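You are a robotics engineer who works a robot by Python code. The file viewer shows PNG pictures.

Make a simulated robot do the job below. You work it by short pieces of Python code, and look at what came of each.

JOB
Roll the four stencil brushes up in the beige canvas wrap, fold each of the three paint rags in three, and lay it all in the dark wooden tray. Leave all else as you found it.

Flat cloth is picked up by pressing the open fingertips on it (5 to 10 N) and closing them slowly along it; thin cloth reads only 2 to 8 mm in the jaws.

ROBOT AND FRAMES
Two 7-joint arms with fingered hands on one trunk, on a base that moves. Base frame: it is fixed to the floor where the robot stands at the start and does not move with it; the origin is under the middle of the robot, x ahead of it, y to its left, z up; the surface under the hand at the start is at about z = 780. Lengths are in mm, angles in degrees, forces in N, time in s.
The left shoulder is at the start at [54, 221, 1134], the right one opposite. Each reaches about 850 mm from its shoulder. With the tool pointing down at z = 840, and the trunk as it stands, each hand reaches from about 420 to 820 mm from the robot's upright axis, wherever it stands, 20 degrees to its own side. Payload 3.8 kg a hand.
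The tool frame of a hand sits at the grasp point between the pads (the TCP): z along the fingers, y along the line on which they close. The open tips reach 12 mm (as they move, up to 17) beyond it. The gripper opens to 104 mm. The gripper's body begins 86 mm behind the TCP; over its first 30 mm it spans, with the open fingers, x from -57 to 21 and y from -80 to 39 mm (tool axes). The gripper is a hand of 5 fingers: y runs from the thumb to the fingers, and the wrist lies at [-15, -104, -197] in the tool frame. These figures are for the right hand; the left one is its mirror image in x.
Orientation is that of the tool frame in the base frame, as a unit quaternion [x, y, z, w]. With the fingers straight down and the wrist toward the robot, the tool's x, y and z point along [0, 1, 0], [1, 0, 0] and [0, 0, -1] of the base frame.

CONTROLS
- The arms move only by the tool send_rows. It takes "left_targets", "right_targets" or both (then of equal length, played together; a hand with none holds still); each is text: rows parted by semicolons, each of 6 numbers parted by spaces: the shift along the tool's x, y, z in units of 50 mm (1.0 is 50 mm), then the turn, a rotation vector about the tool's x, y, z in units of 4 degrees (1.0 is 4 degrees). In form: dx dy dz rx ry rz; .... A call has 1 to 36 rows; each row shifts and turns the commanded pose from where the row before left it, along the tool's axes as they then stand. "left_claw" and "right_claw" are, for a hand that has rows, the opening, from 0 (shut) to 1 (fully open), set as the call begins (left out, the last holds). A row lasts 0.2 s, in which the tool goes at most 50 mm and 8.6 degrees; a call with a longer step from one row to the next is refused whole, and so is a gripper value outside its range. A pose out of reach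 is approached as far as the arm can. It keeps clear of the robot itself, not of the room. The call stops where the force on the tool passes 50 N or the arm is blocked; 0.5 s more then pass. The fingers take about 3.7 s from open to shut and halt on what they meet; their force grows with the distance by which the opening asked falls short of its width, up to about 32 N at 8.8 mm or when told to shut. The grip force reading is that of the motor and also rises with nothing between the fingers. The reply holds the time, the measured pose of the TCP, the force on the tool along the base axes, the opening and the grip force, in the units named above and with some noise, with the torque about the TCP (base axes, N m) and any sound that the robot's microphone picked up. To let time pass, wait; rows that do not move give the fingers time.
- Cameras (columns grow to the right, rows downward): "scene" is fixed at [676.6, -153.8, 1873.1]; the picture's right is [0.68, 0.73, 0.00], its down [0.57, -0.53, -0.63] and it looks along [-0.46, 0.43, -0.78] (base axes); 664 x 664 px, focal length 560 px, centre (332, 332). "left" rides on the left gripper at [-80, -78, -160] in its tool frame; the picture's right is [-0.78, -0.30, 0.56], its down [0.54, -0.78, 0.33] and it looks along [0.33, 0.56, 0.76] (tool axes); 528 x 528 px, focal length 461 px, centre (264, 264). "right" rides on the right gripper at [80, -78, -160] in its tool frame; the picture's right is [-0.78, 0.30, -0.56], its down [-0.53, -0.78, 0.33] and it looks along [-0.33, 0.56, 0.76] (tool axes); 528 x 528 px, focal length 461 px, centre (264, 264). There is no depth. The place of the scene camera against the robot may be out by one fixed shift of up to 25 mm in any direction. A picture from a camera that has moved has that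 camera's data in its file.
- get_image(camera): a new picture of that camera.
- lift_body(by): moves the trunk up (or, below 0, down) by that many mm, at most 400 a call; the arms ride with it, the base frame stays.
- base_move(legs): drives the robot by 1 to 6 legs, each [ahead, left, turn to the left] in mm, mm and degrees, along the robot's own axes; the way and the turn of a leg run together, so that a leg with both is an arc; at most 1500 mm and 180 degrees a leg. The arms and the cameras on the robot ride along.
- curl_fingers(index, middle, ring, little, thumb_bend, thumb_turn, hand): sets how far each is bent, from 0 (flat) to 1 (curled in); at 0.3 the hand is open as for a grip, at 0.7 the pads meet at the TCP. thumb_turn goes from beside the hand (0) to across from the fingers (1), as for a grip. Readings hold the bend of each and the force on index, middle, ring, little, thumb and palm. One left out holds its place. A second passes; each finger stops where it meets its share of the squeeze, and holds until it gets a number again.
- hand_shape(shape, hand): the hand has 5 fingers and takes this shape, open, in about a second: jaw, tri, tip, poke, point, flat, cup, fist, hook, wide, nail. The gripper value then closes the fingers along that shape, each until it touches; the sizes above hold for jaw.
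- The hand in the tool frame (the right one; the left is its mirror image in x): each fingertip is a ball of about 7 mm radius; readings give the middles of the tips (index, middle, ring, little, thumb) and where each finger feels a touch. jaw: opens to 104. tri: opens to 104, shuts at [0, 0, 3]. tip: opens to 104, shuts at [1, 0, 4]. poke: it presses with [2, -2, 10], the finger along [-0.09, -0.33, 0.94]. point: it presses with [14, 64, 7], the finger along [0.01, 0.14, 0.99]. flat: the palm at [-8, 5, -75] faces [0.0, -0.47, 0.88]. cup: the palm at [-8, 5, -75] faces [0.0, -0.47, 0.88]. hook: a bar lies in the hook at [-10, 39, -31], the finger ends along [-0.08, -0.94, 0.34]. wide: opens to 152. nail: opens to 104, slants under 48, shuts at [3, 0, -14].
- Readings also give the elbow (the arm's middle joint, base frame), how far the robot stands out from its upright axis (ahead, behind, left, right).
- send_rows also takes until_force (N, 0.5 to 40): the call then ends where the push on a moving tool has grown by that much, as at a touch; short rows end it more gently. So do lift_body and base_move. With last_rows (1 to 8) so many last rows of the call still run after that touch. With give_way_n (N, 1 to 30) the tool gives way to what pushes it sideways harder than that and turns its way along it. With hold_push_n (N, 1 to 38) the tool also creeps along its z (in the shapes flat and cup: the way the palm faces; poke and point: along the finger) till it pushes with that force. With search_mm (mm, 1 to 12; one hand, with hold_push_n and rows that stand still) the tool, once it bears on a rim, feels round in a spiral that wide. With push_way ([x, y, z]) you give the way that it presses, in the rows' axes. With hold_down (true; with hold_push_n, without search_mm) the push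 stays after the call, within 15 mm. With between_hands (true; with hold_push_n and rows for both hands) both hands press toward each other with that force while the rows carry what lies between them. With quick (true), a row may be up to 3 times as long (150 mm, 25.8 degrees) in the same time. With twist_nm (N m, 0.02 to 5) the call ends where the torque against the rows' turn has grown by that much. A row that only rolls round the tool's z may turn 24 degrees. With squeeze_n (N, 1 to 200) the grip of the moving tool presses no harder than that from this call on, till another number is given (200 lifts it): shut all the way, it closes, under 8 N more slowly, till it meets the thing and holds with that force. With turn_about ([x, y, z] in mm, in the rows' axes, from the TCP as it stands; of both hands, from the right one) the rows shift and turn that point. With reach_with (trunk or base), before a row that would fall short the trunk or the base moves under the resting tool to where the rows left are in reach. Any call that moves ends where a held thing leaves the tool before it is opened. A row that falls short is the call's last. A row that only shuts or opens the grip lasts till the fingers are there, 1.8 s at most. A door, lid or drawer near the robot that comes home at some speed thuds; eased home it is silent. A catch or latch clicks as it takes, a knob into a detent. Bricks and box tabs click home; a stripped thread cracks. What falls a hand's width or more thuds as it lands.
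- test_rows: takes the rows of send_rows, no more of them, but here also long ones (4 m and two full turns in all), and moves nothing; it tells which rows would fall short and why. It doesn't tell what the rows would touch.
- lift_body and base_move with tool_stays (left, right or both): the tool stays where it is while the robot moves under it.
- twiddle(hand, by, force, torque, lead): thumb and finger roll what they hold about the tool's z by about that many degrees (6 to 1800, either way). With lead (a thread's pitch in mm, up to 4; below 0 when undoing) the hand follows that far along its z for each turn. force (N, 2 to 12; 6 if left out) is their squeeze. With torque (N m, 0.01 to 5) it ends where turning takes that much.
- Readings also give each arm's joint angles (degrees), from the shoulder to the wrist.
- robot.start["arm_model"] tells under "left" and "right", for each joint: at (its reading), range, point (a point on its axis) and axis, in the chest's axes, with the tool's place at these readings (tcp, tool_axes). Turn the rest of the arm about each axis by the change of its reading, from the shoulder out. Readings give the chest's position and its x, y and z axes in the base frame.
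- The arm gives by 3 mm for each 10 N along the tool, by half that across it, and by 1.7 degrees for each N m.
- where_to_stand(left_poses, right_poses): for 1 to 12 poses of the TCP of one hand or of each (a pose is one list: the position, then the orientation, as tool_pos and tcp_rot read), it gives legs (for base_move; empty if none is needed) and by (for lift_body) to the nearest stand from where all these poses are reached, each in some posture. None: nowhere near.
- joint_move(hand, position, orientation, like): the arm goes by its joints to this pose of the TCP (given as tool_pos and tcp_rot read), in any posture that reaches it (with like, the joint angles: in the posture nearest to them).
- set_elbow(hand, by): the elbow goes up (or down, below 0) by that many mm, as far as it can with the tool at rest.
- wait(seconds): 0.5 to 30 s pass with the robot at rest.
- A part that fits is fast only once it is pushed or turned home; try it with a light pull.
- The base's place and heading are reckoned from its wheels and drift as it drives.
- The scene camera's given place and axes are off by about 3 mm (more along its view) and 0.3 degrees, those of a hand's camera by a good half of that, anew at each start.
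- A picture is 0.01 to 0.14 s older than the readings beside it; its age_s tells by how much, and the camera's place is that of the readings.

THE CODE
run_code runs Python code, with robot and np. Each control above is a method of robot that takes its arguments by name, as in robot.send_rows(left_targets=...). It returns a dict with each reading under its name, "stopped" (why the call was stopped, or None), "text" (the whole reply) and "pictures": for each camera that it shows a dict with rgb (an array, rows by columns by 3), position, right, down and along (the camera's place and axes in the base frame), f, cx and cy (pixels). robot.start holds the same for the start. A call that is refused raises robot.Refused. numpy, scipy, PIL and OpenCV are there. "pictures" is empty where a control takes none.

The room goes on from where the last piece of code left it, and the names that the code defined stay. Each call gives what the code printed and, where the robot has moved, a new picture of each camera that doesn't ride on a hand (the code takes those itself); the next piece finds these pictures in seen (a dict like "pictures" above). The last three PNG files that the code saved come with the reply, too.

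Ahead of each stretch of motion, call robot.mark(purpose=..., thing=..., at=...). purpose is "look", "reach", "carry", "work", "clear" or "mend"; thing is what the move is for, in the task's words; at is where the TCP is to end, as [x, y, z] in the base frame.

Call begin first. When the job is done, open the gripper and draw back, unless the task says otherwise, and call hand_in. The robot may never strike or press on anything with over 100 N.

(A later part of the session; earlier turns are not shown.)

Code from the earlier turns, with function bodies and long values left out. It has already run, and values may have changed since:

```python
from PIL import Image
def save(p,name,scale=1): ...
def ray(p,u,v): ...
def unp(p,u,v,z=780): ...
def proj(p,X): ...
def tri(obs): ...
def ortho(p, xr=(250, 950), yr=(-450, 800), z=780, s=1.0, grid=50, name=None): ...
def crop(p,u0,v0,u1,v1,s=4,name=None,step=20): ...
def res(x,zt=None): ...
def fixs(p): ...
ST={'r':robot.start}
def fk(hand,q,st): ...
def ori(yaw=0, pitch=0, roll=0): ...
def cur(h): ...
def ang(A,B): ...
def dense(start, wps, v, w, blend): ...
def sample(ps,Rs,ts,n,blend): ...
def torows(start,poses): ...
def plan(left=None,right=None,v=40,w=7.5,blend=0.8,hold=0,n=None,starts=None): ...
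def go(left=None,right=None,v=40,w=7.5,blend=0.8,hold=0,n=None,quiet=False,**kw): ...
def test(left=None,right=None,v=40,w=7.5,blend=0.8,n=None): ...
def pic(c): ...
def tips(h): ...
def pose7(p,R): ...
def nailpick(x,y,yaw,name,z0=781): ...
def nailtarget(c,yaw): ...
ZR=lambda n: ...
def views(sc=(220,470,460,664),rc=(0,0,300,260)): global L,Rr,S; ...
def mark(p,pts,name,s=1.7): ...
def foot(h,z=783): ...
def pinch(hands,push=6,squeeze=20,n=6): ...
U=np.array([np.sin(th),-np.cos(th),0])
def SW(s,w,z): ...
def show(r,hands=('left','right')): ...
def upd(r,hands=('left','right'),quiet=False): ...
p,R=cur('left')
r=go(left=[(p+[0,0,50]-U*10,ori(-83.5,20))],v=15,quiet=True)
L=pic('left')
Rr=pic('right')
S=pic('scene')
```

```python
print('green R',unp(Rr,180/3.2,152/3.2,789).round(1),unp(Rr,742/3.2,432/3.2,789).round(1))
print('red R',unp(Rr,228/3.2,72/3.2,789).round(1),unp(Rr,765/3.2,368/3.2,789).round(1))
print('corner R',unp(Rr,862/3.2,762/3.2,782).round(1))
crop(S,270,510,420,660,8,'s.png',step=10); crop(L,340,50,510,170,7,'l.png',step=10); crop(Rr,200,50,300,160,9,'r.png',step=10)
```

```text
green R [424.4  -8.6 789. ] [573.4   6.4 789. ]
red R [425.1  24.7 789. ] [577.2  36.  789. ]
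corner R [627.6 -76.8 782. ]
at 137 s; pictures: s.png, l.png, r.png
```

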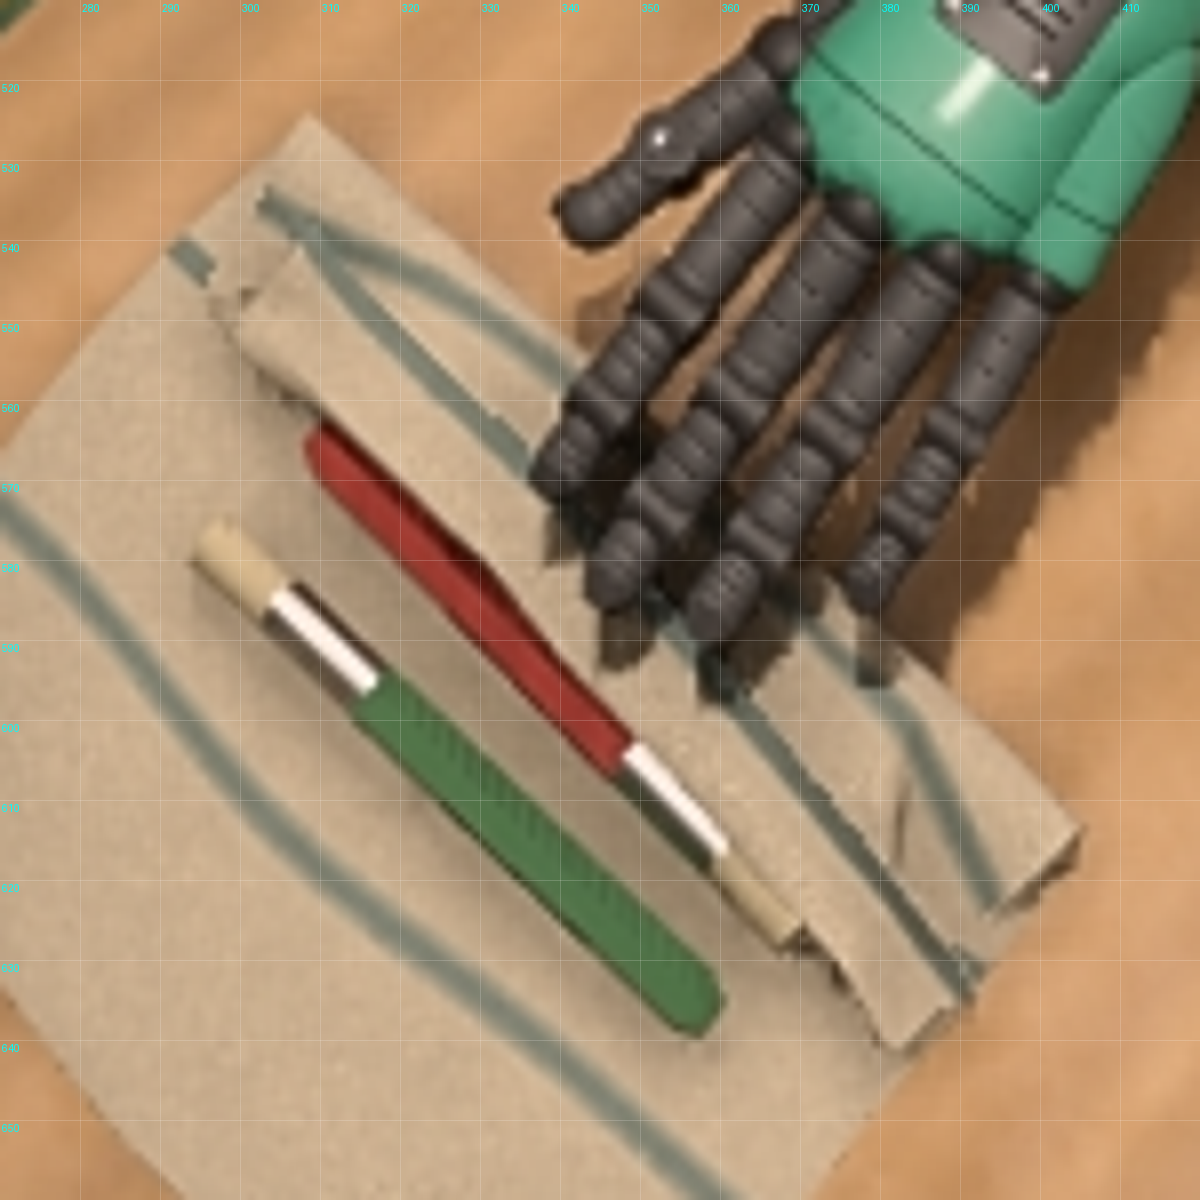

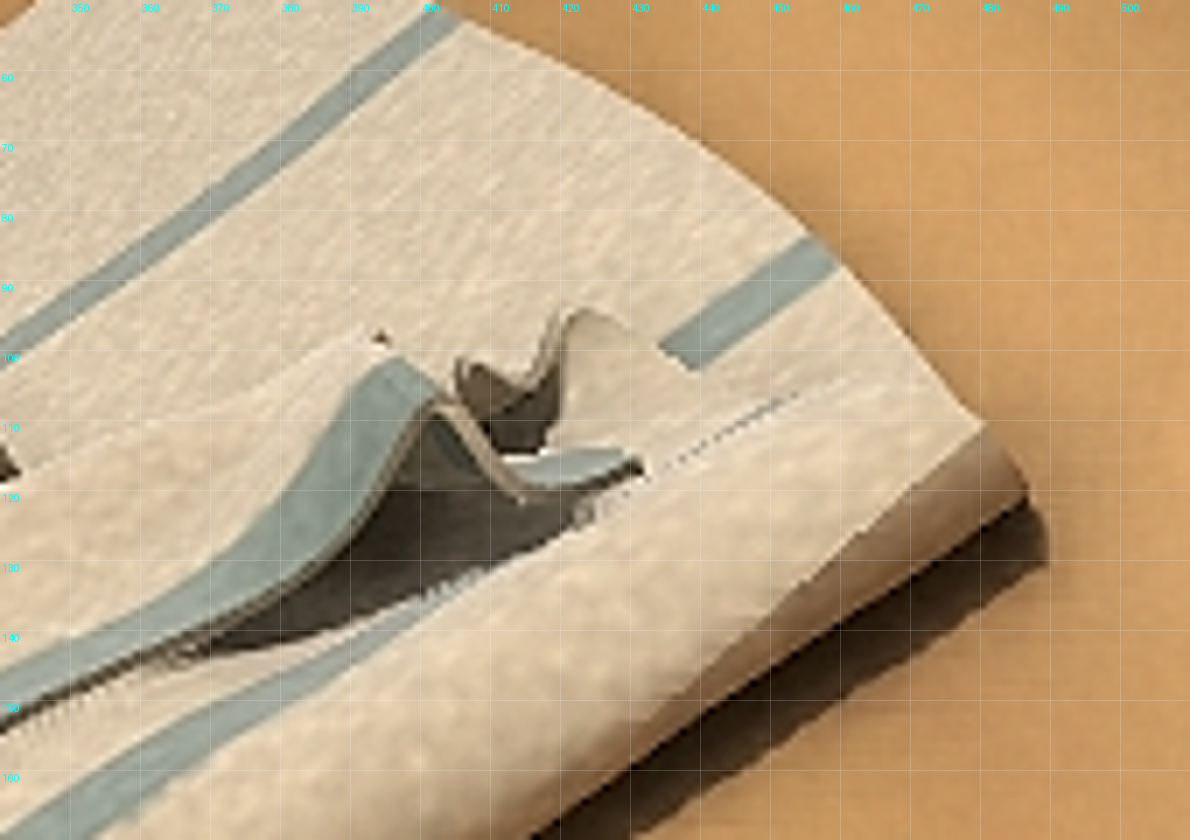

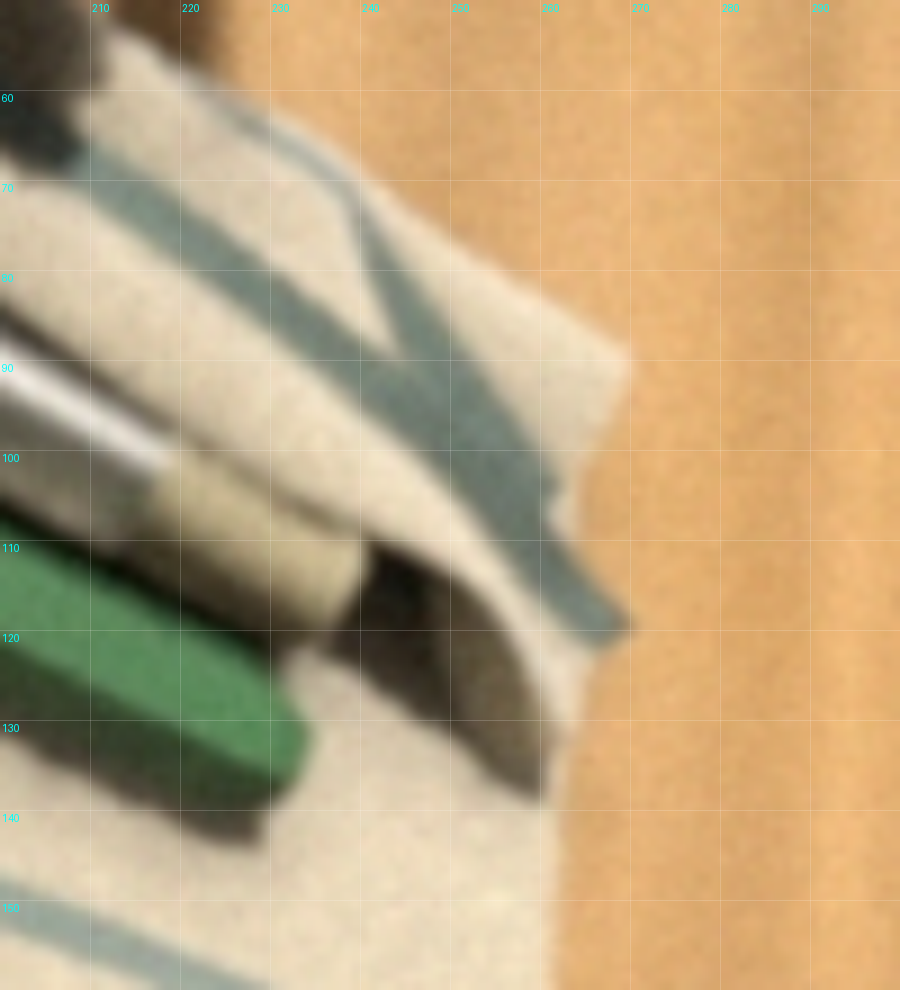

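```python
RP=ori(96,20)
robot.mark(purpose='mend',thing='green and red brushes: push back under the flap',at=[490,11,794])
r=go(right=[((497,-45,835),RP),((495,-30,800),RP,12)],v=35,right_claw=0.0,squeeze_n=8)
r=go(right=[((495,-30,784),RP)],v=2.5,until_force=1.5)
print(tips('right'))
p,R=cur('right'); z=p[2]+3
r=go(right=[((495,-27,z),RP),((490.5,10,z),RP)],v=5,blend=0.3)
L=pic('left');Rr=pic('right');S=pic('scene')
save(Rr,'r.png',1.7); ortho(S,xr=(350,680),yr=(-150,180),z=792,s=3,name='o2.png',grid=25)
```

```text
t 139.1 stopped: None
  right [495.4, -30.0, 799.5] y [-0.09  0.94  0.34] z [-0.04  0.34 -0.94] F [0.0, 0.1, -0.1] open 0.0 grip 2.4
t 140.6 stopped: stopped in row 3 (right hand): the force on the tool changed by as much as was asked; the commanded pose now lies on the row's line, as far along as the tool got
  right [495.7, -30.2, 796.3] y [-0.09  0.94  0.34] z [-0.04  0.34 -0.94] F [-0.4, 0.3, 0.6] open 0.0 grip 8.2
[[490.  -29.5 792.8]
 [506.6 -25.1 795.4]
 [523.9 -27.3 796.2]
 [538.  -27.6 807.7]
 [498.2 -33.9 791.8]]
t 143.1 stopped: None
  right [490.0, 8.8, 800.2] y [-0.1   0.93  0.34] z [-0.04  0.34 -0.94] F [0.1, -4.1, 1.3] open 0.0 grip 2.8
at 143 s; pictures: scene, r.png, o2.png
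```

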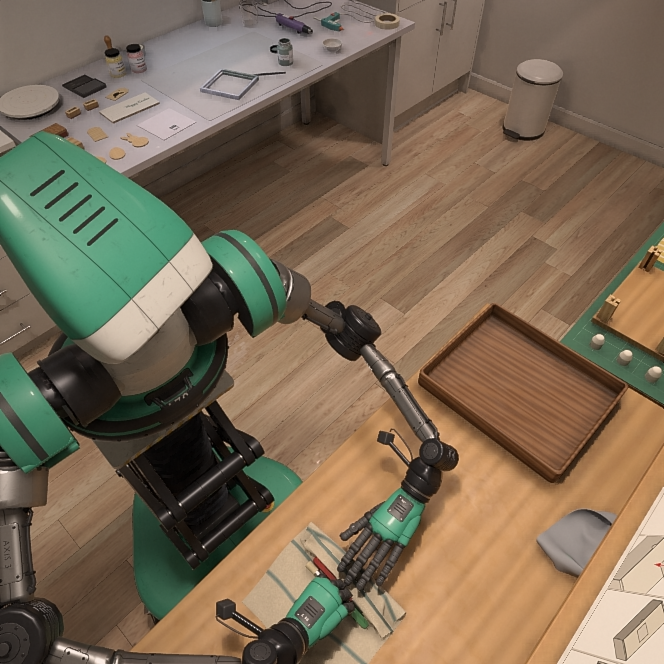

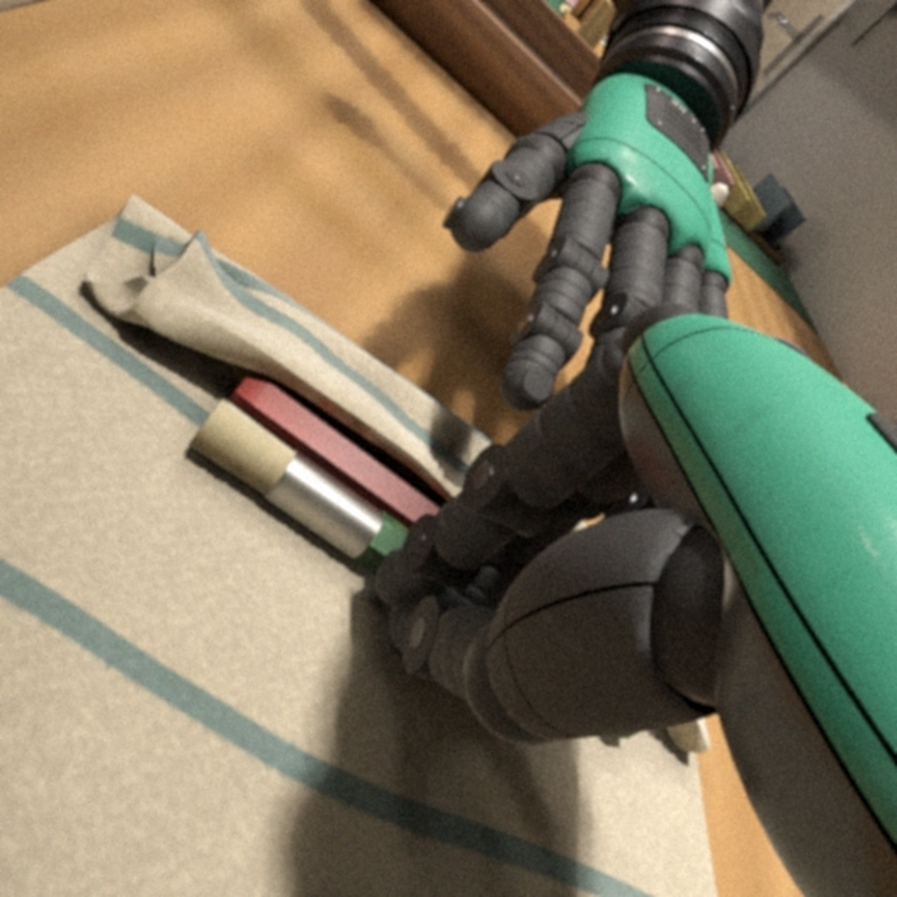

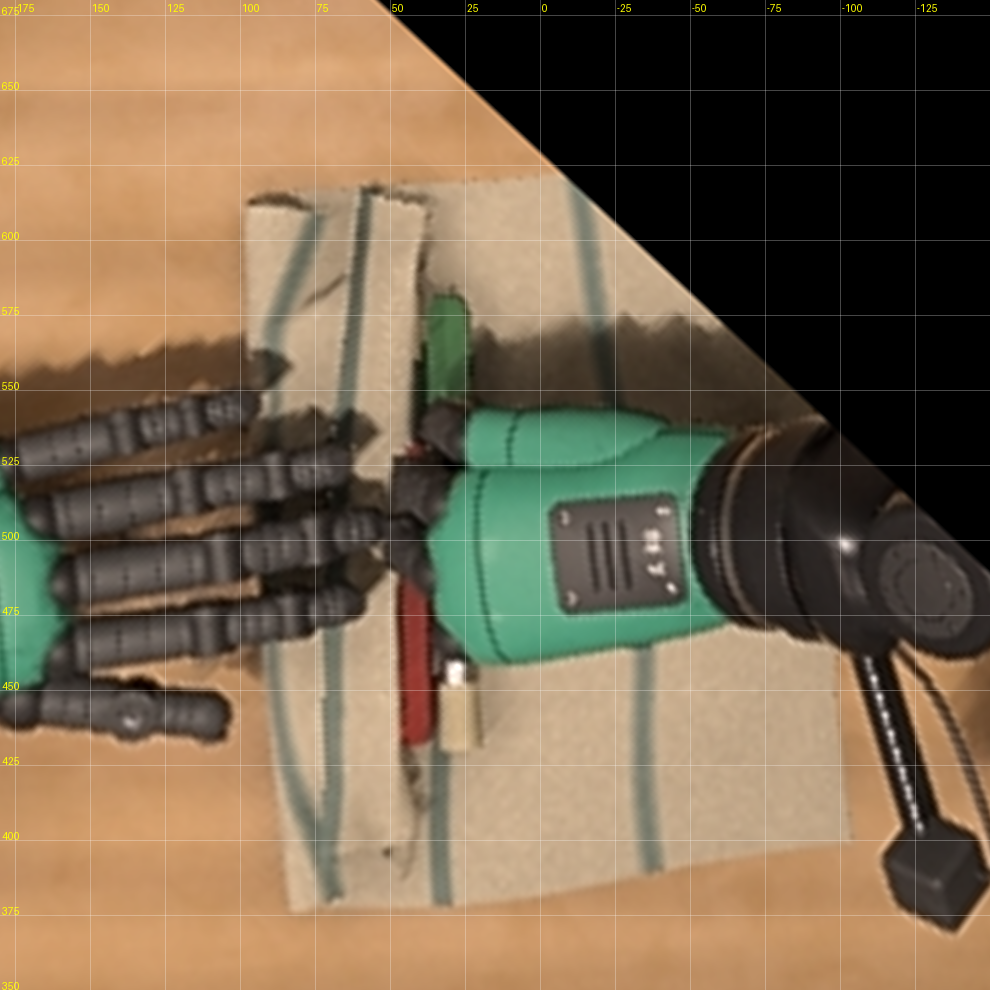

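```python
robot.mark(purpose='clear',thing='brushes',at=[535,-150,870])
p,R=cur('right'); pl,Rl=cur('left')
r=go(right=[(p+[2,-25,8],R,15),((540,-170,865),ori(85,8))],left=[(pl+[0,8,15],Rl,15),((498,95,865),ori(-88,3))],v=28)
robot.mark(purpose='mend',thing='canvas wrap: smooth the hem',at=[496,74,812])
r=upd(robot.hand_shape(shape='jaw',hand='left'),['left'],quiet=True)
r=go(left=[((496,75,835),ori(-88,3))],n=8,hold=6,left_claw=0.0,squeeze_n=3)
print(r['left_fingertips'],r['left_bend'])
L=pic('left');Rr=pic('right');S=pic('scene')
save(Rr,'r.png',1.7); mark(L,foot('left',803),'l.png',2)
```

```text
t 145.5 stopped: None
  left [497.5, 93.3, 865.1] y [ 0.03 -1.    0.05] z [ 0.   -0.05 -1.  ] F [0.4, 0.1, 0.2] open 96.0 grip 0.1
  right [540.9, -169.3, 864.3] y [0.08 0.99 0.14] z [ 0.02  0.14 -0.99] F [0.2, 0.2, 0.1] open 0.0 grip 2.7
t 150.0 stopped: None
  left [495.6, 74.9, 835.1] y [ 0.03 -1.    0.05] z [ 0.   -0.05 -1.  ] F [0.5, -0.1, 0.4] open 12.1 grip 0.0
[[-6.3, 5.4, 4.2], [10.9, 13.1, 2.9], [27.3, 10.5, -0.5], [42.5, 13.9, -12.2], [-0.4, -17.1, 3.1]] [0.7, 0.65, 0.67, 0.67, 0.63, 1.0]
at 150 s; pictures: scene, r.png, l.png
```

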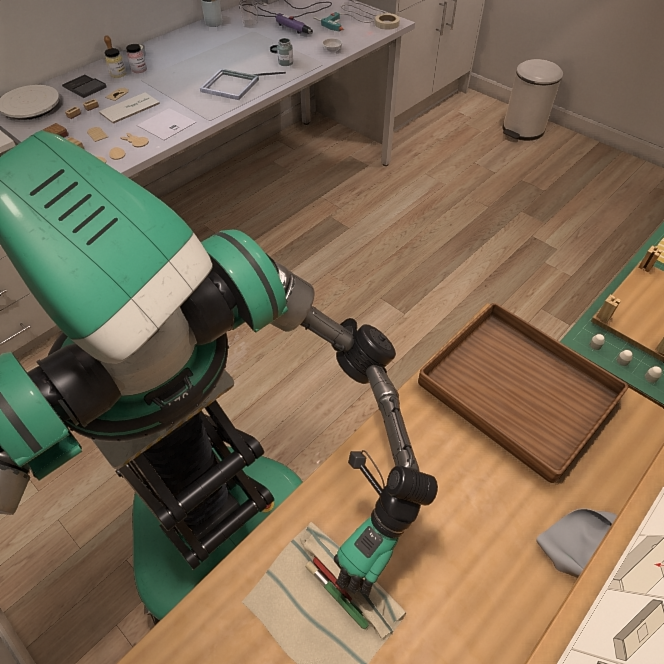

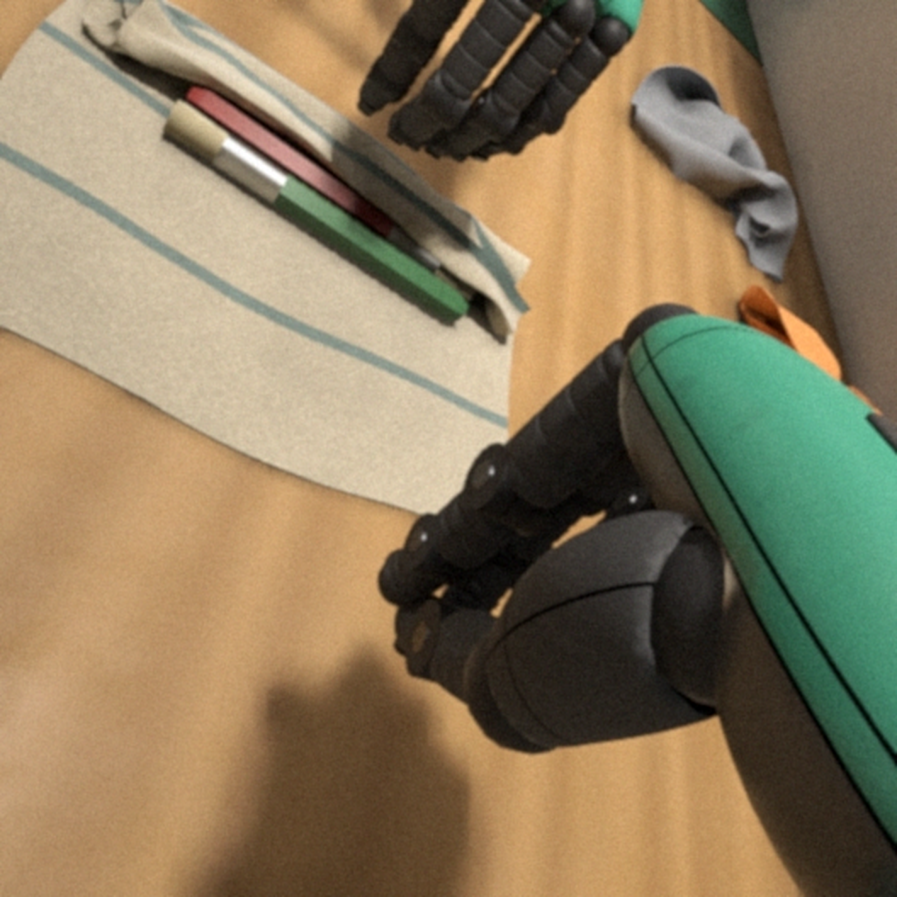

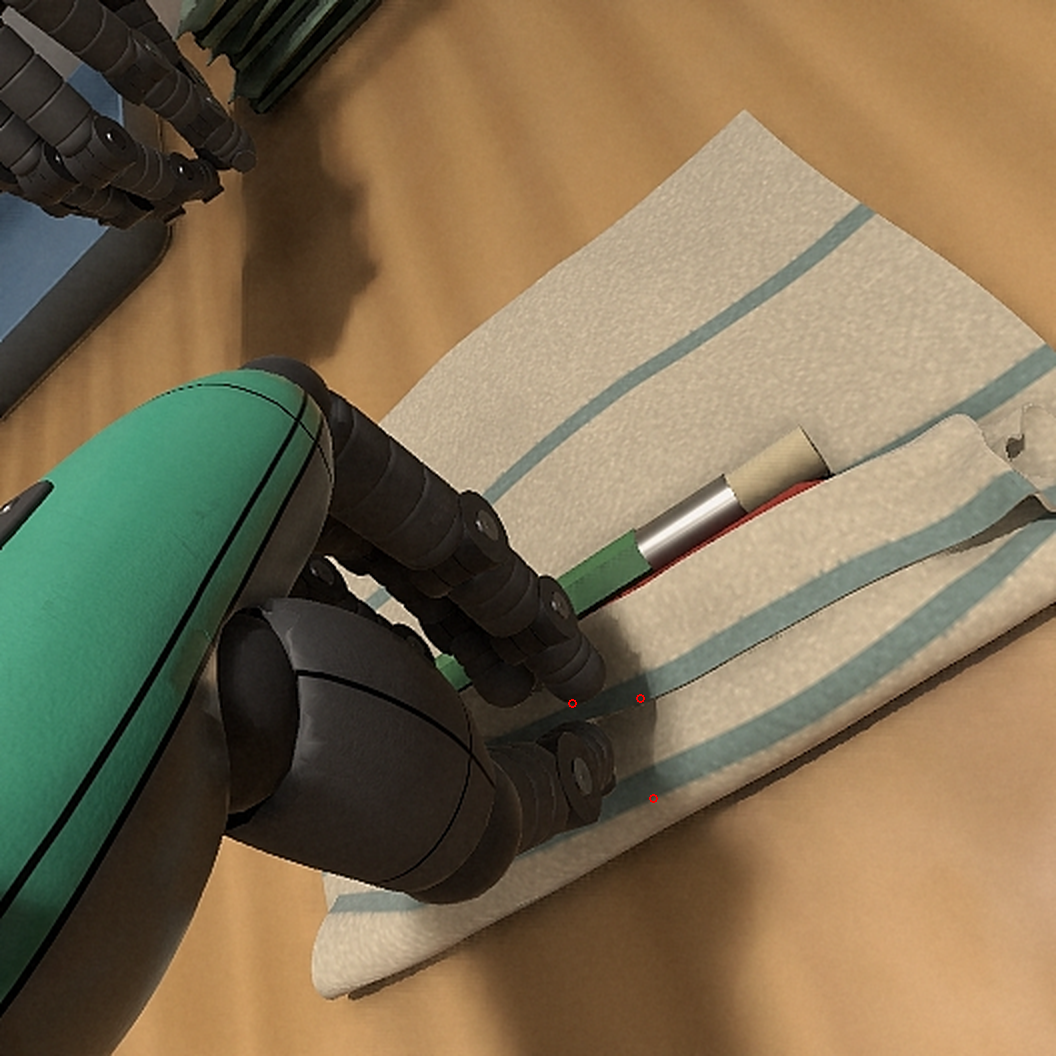

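```python
RJ=ori(-88,4)
r=go(left=[((496,74,820),RJ)],v=8,quiet=True)
r=go(left=[((496,74,803),RJ)],v=2,until_force=3.5)
print(tips('left'),r['left_bend'])
r=upd(robot.curl_fingers(hand='left',index=0.38,middle=0.38,ring=0.38,little=0.38),['left'])
print(tips('left'))
L=pic('left');Rr=pic('right');S=pic('scene')
save(Rr,'r.png',1.7); save(L,'l.png',2)
```

```text
t 153.5 stopped: stopped in row 7 (left hand): the force on the tool changed by as much as was asked; the commanded pose now lies on the row's line, as far along as the tool got
  left [495.9, 73.6, 811.6] y [ 0.03 -1.    0.07] z [ 0.   -0.07 -1.  ] F [0.1, 0.0, 1.4] open 0.0 grip 2.8
[[489.5  71.2 807.9]
 [507.   71.3 807.5]
 [524.2  75.  811.6]
 [539.8  73.6 823.5]
 [497.1  79.7 808.3]] [0.7, 0.71, 0.72, 0.72, 0.7, 1.0]
t 154.7 stopped: None
  left [496.0, 73.8, 811.6] y [ 0.03 -1.    0.07] z [ 0.   -0.07 -1.  ] F [0.39, 0.17, 1.67] open 0.0 grip 0.0
[[489.9  67.5 807.4]
 [506.6  68.9 807.8]
 [524.   72.  811.5]
 [543.1  67.8 821.3]
 [496.8  76.9 809.2]]
at 155 s; pictures: scene, r.png, l.png
```

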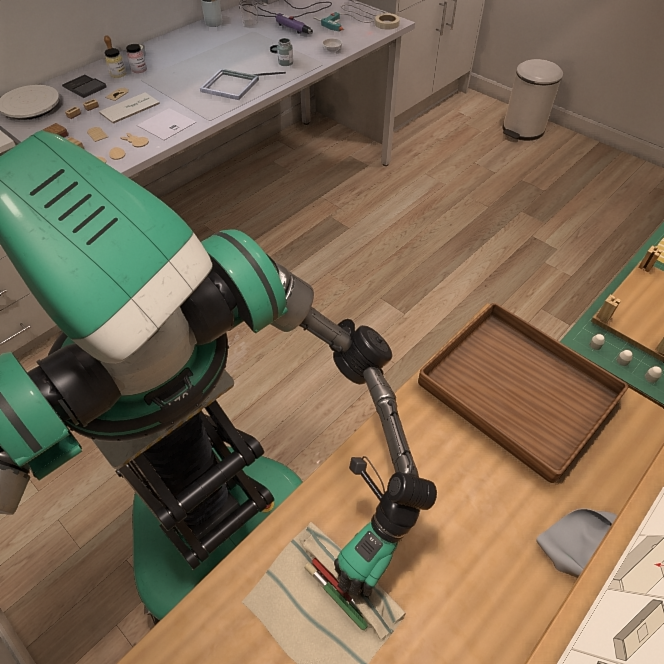

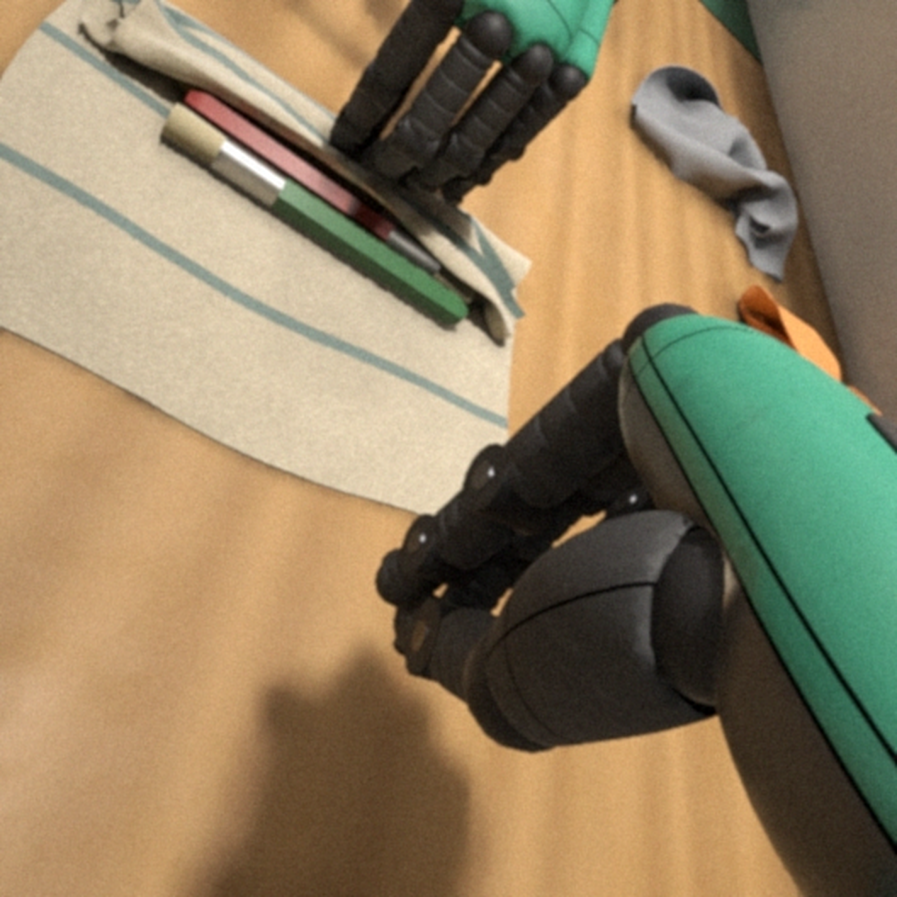

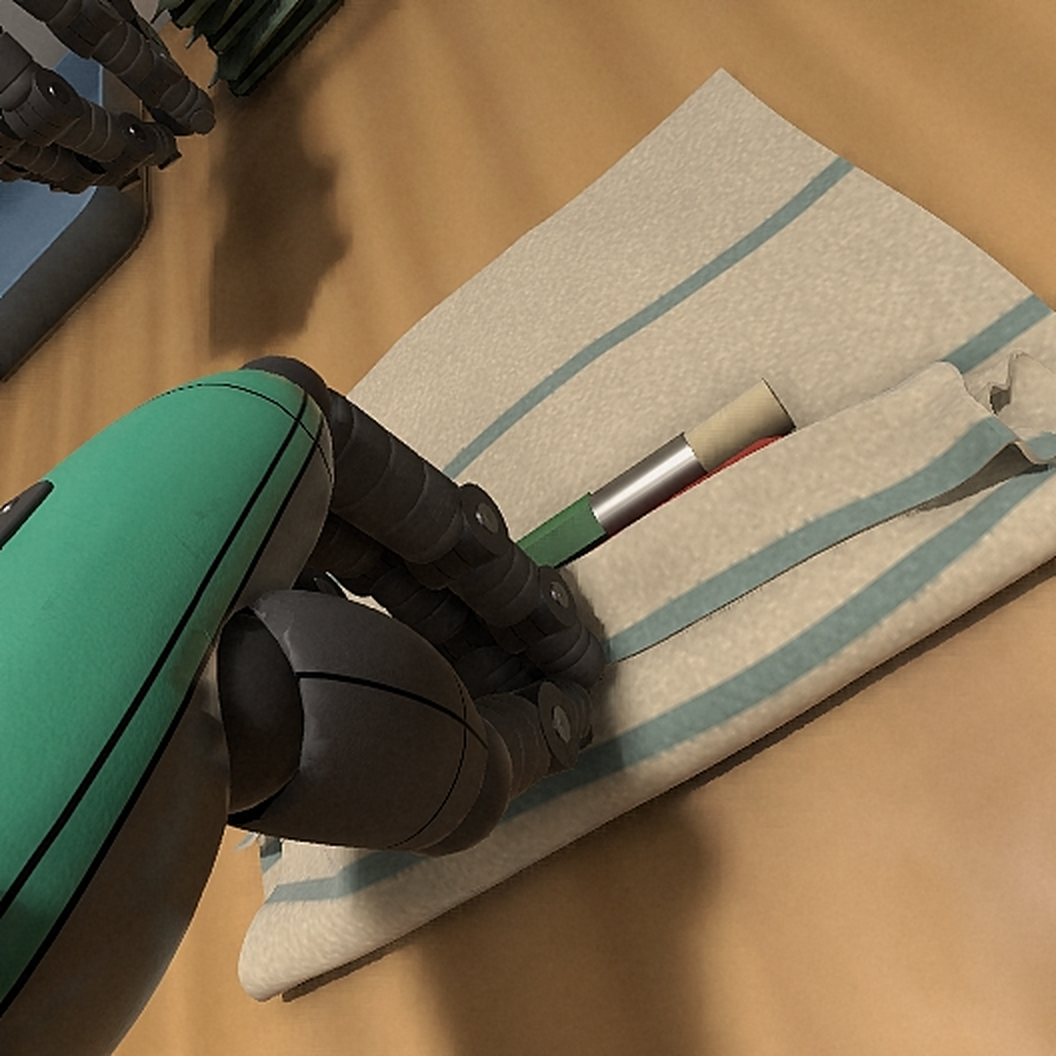

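```python
print(ST['r']['text'][:1500])
```

```text
t: 154.7
left_tool_pos: [496.0, 73.8, 811.6]
left_tcp_rot: [0.999, 0.017, 0.0, 0.036]
left_wrist_force: [0.3, 0.4, 1.6]
left_mean force: [0.39, 0.17, 1.67]
left_torque: [0.03, 0.03, -0.02]
left_opening: 0.0
left_grasp_force: 0.0
left_shape: fingers
left_bend: [0.7, 0.7, 0.71, 0.65, 0.71, 1.0]
left_finger forces: [0.1, 0.0, 0.0, 0.1, 0.1, 0.0]
left_fingertips: [[-6.3, 5.8, 4.6], [10.4, 5.0, 4.2], [27.9, 2.7, 0.3], [46.9, 8.3, -9.2], [0.9, -3.2, 2.2]]
left_joint angles: [46.2, 31.8, -38.9, 92.2, 79.3, -78.3, -52.8]
left_elbow: [229.1, 358.9, 944.0]
right_tool_pos: [540.3, -168.4, 864.8]
right_tcp_rot: [0.039, 0.997, 0.071, 0.006]
right_wrist_force: [-0.1, 0.4, -0.1]
right_mean force: [-0.07, 0.39, -0.11]
right_torque: [-0.06, -0.01, 0.0]
right_opening: 0.0
right_grasp_force: 3.2
right_shape: jaw
right_bend: [0.7, 0.71, 0.71, 0.71, 0.69, 1.0]
right_finger forces: [0.0, 0.0, 0.1, 0.0, 0.0, 0.1]
right_fingertips: [[6.9, 0.6, 4.2], [-11.6, 3.0, 2.9], [-27.7, 4.2, 0.0], [-43.2, 6.5, -11.7], [-2.0, -6.8, 1.9]]
right_joint angles: [80.9, 53.0, -79.2, 83.2, 120.9, -62.4, -68.2]
right_elbow: [244.8, -437.0, 1079.0]
trunk travel left (down, up): [-214.0, 242.0]
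robot x, y, heading: [-1.3, 0.9, 0.1]
stands out: [600.0, 320.0, 440.0, 500.0]
chest position: [14.8, 0.0, 1141.3]
chest axes: [[0.9881, 0.0, -0.154], [0.0, 1.0, 0.0], [0.154, 0.0, 0.9881]]
at 155 s; pictures: none, as the robot has not moved
```

```python
p,R=cur('left')
r=go(left=[(p+[0.8,-25,-1.5],ori(-88,2))],n=8,hold=1,left_claw=0.46,squeeze_n=20,blend=0)
print(tips('left'),r['left_shape'])
L=pic('left');Rr=pic('right');S=pic('scene')
save(Rr,'r.png',1.7); save(L,'l.png',2)
```

```text
t 156.9 stopped: None
  left [497.1, 49.0, 809.8] y [ 0.03 -1.    0.04] z [ 0.   -0.04 -1.  ] F [0.3, 0.2, 1.0] open 48.1 grip 0.1
[[491.5  17.1 807.7]
 [508.9  18.  807.2]
 [526.2  18.9 811. ]
 [540.3  16.2 823.5]
 [496.   80.8 805.1]] jaw
at 157 s; pictures: scene, r.png, l.png
```

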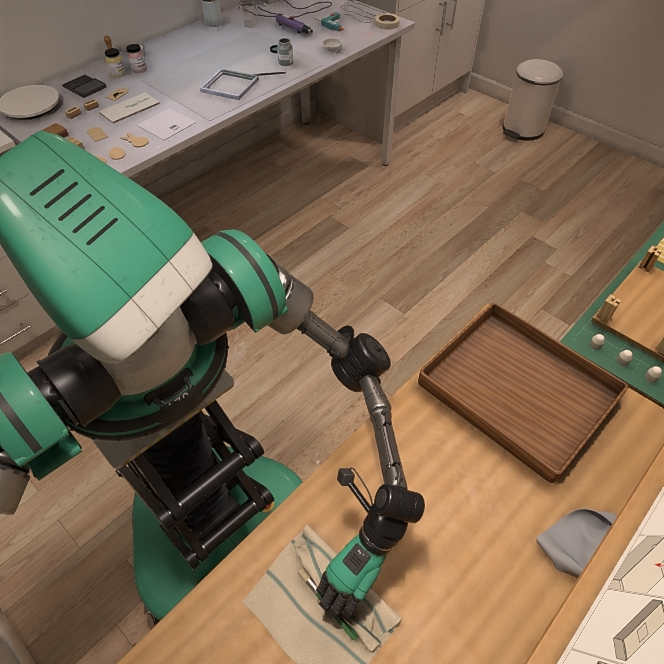

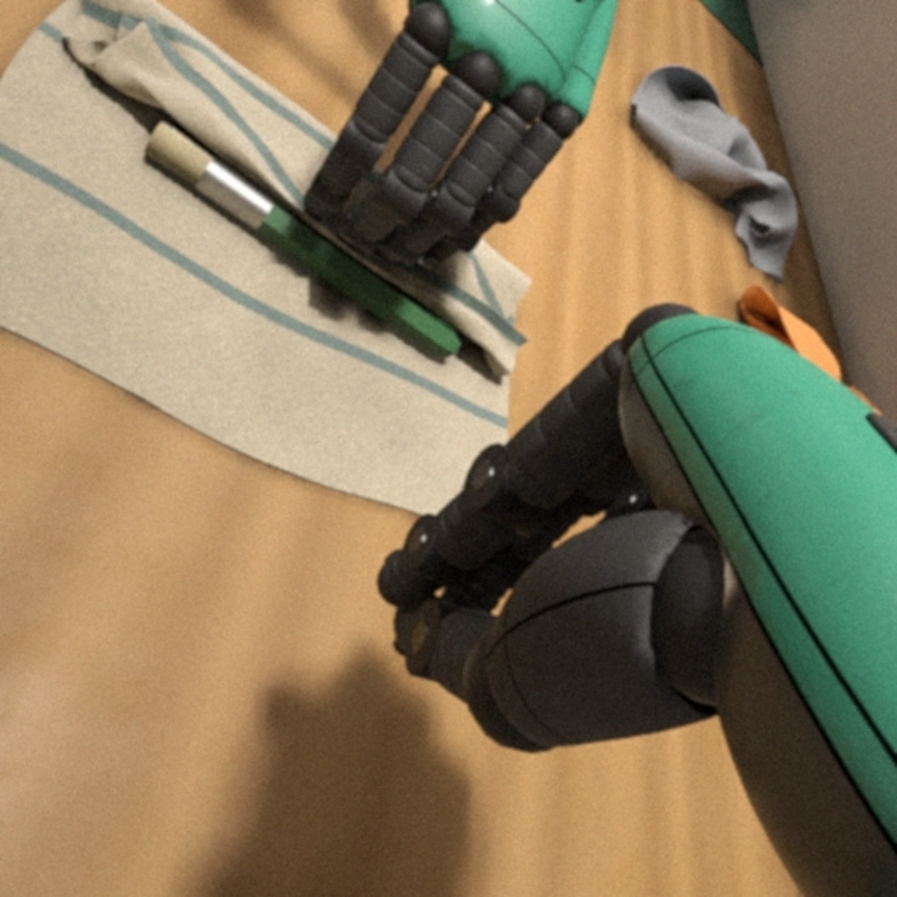

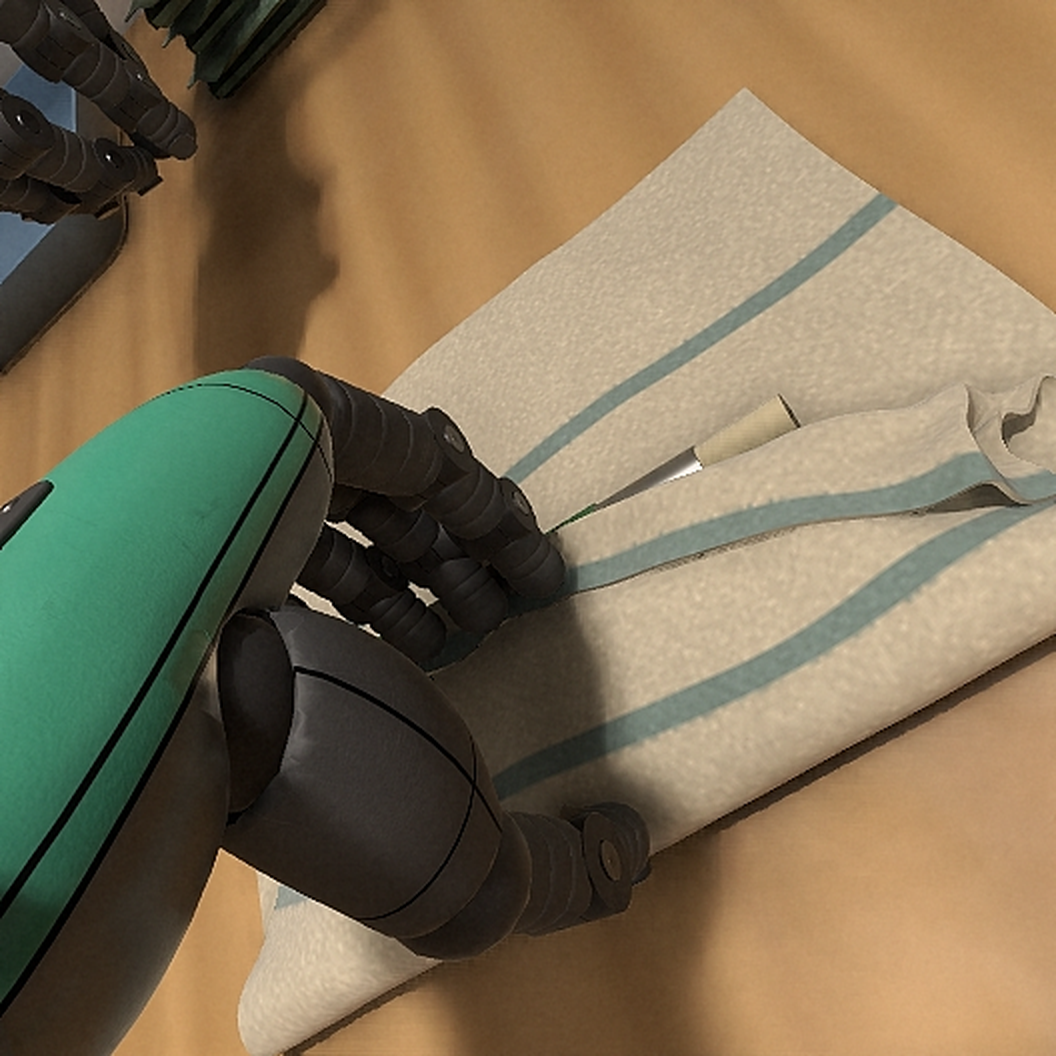

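```python
ortho(L,xr=(370,640),yr=(-40,120),z=801,s=4,name='o.png',grid=10)
ortho(S,xr=(370,640),yr=(-40,120),z=797,s=4,name='o2.png',grid=10)
ortho(Rr,xr=(370,640),yr=(-40,120),z=795,s=4,name='o3.png',grid=10)
im=Image.new('RGB',(1920,1080))
for i,n in enumerate(['o.png','o2.png','o3.png']): im.paste(Image.open(n),(640*i,0))
im.save('all.png')
import os
for n in ['o.png','o2.png','o3.png']: os.remove(n)
```

```text
at 157 s; pictures: all.png
```

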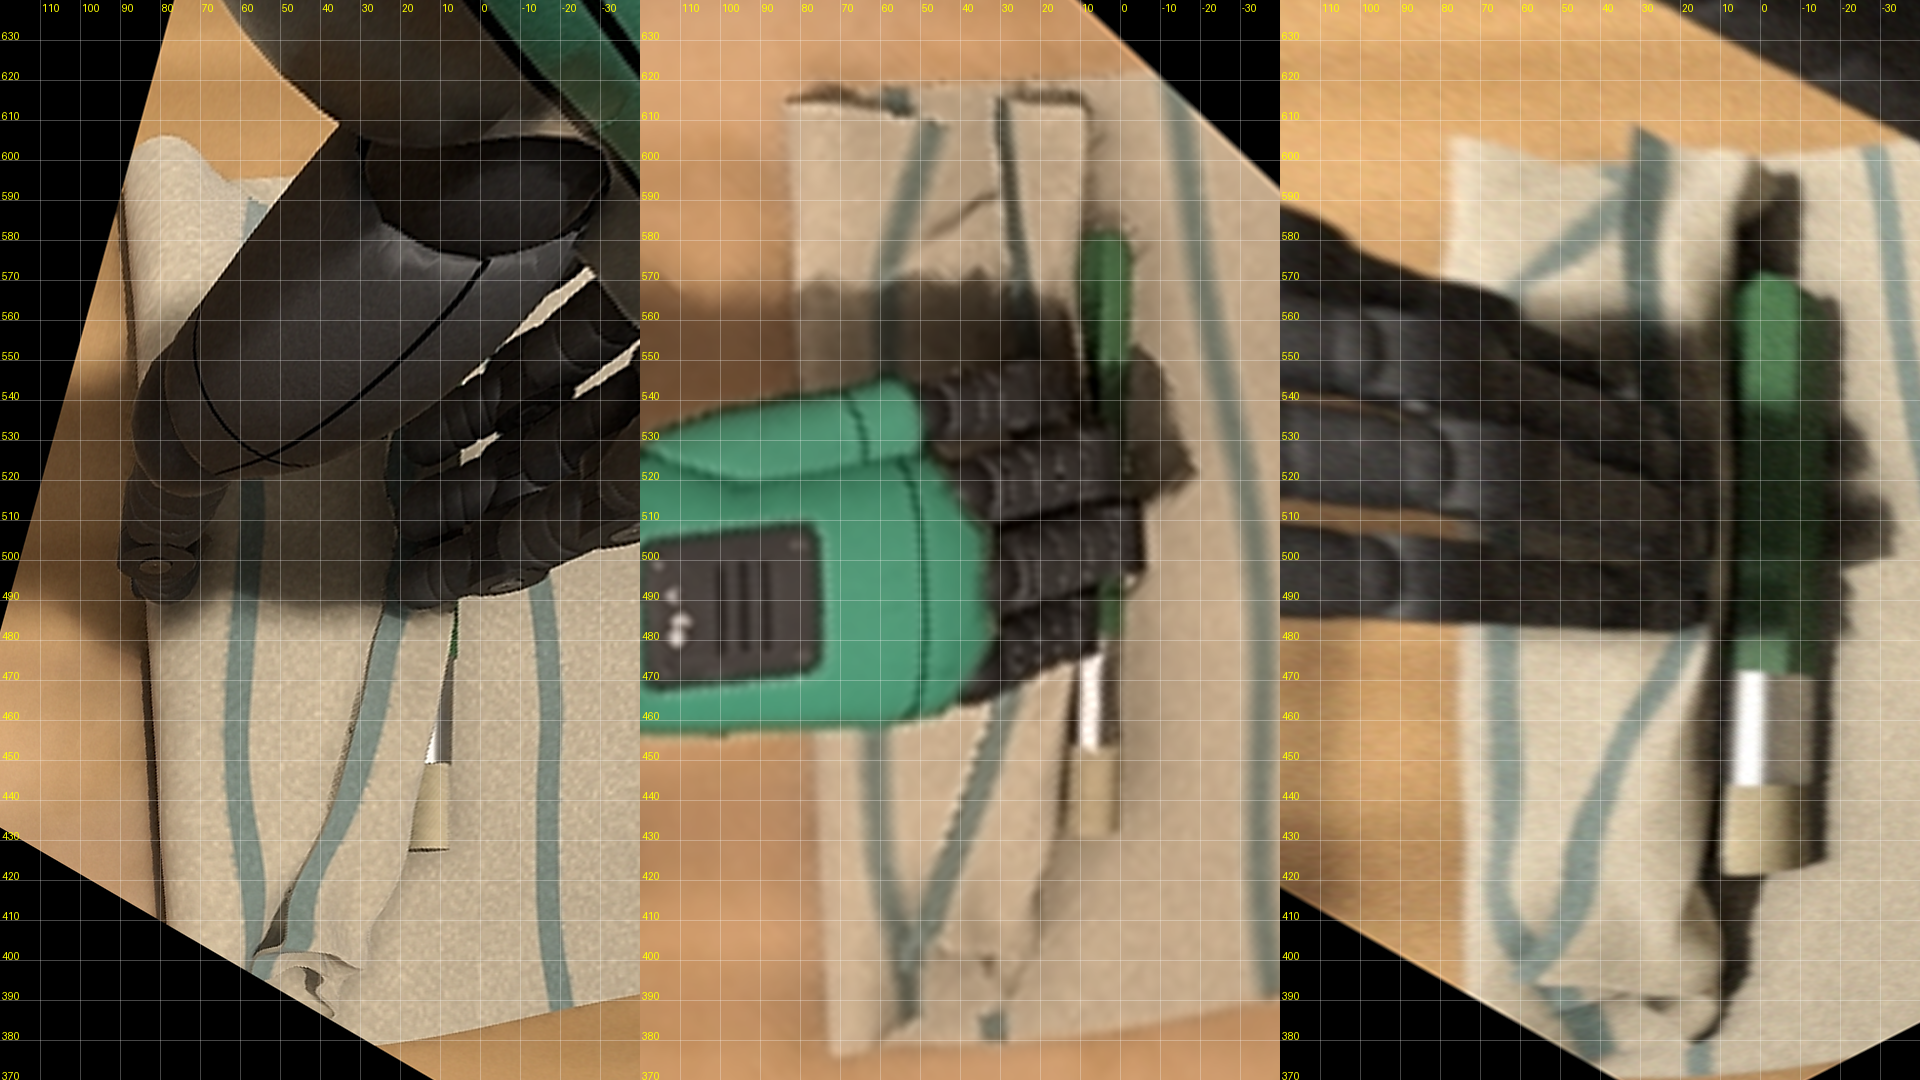

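```python
def jawpose(thumb,finger,x,yaw):
    # thumb,finger: (y,z) of the tip middles; rolling direction is -y. returns TCP, R, claw
    t=np.array(thumb,float);f=np.array(finger,float); d=f-t; span=np.linalg.norm(d)
    pit=np.degrees(np.arctan2(d[1],-d[0]))+np.degrees(1.2/span)
    R=ori(yaw,pit); m=(t+f)/2
    p=np.array([x,m[0],m[1]])-R@np.array([0,0,3.4])
    return p,R,(span-15.3)/104
p1,Ra,c1=jawpose((73,793),(17,807),497,-88)
r=go(left=[(p1,Ra)],n=5,left_claw=c1)
print(tips('left')[[0,1,4]])
p2,Rb,c2=jawpose((73,792.5),(-10,805),497.5,-88)
r=go(left=[(p2,Rb)],n=5,hold=1,left_claw=c2,blend=0)
print(tips('left')[[0,1,4]])
L=pic('left');Rr=pic('right');S=pic('scene')
crop(Rr,0,0,340,260,3,'r.png',step=0); save(L,'l.png',2)
```

```text
t 158.4 stopped: None
  left [496.4, 45.5, 808.8] y [ 0.04 -0.96  0.26] z [ 0.02 -0.26 -0.97] F [0.3, -0.4, 11.3] open 23.9 grip 1.1
[[491.2  27.4 810.7]
 [508.5  26.  809.7]
 [495.1  52.7 807.5]]
t 160.4 stopped: None
  left [498.0, 33.4, 800.6] y [ 0.03 -0.99  0.15] z [ 0.   -0.15 -0.99] F [0.3, 1.6, 8.9] open 76.0 grip 0.1
[[493.4  -7.7 802.7]
 [510.4  -6.9 802.4]
 [496.8  95.1 791.9]]
at 162 s; pictures: scene, r.png, l.png
```

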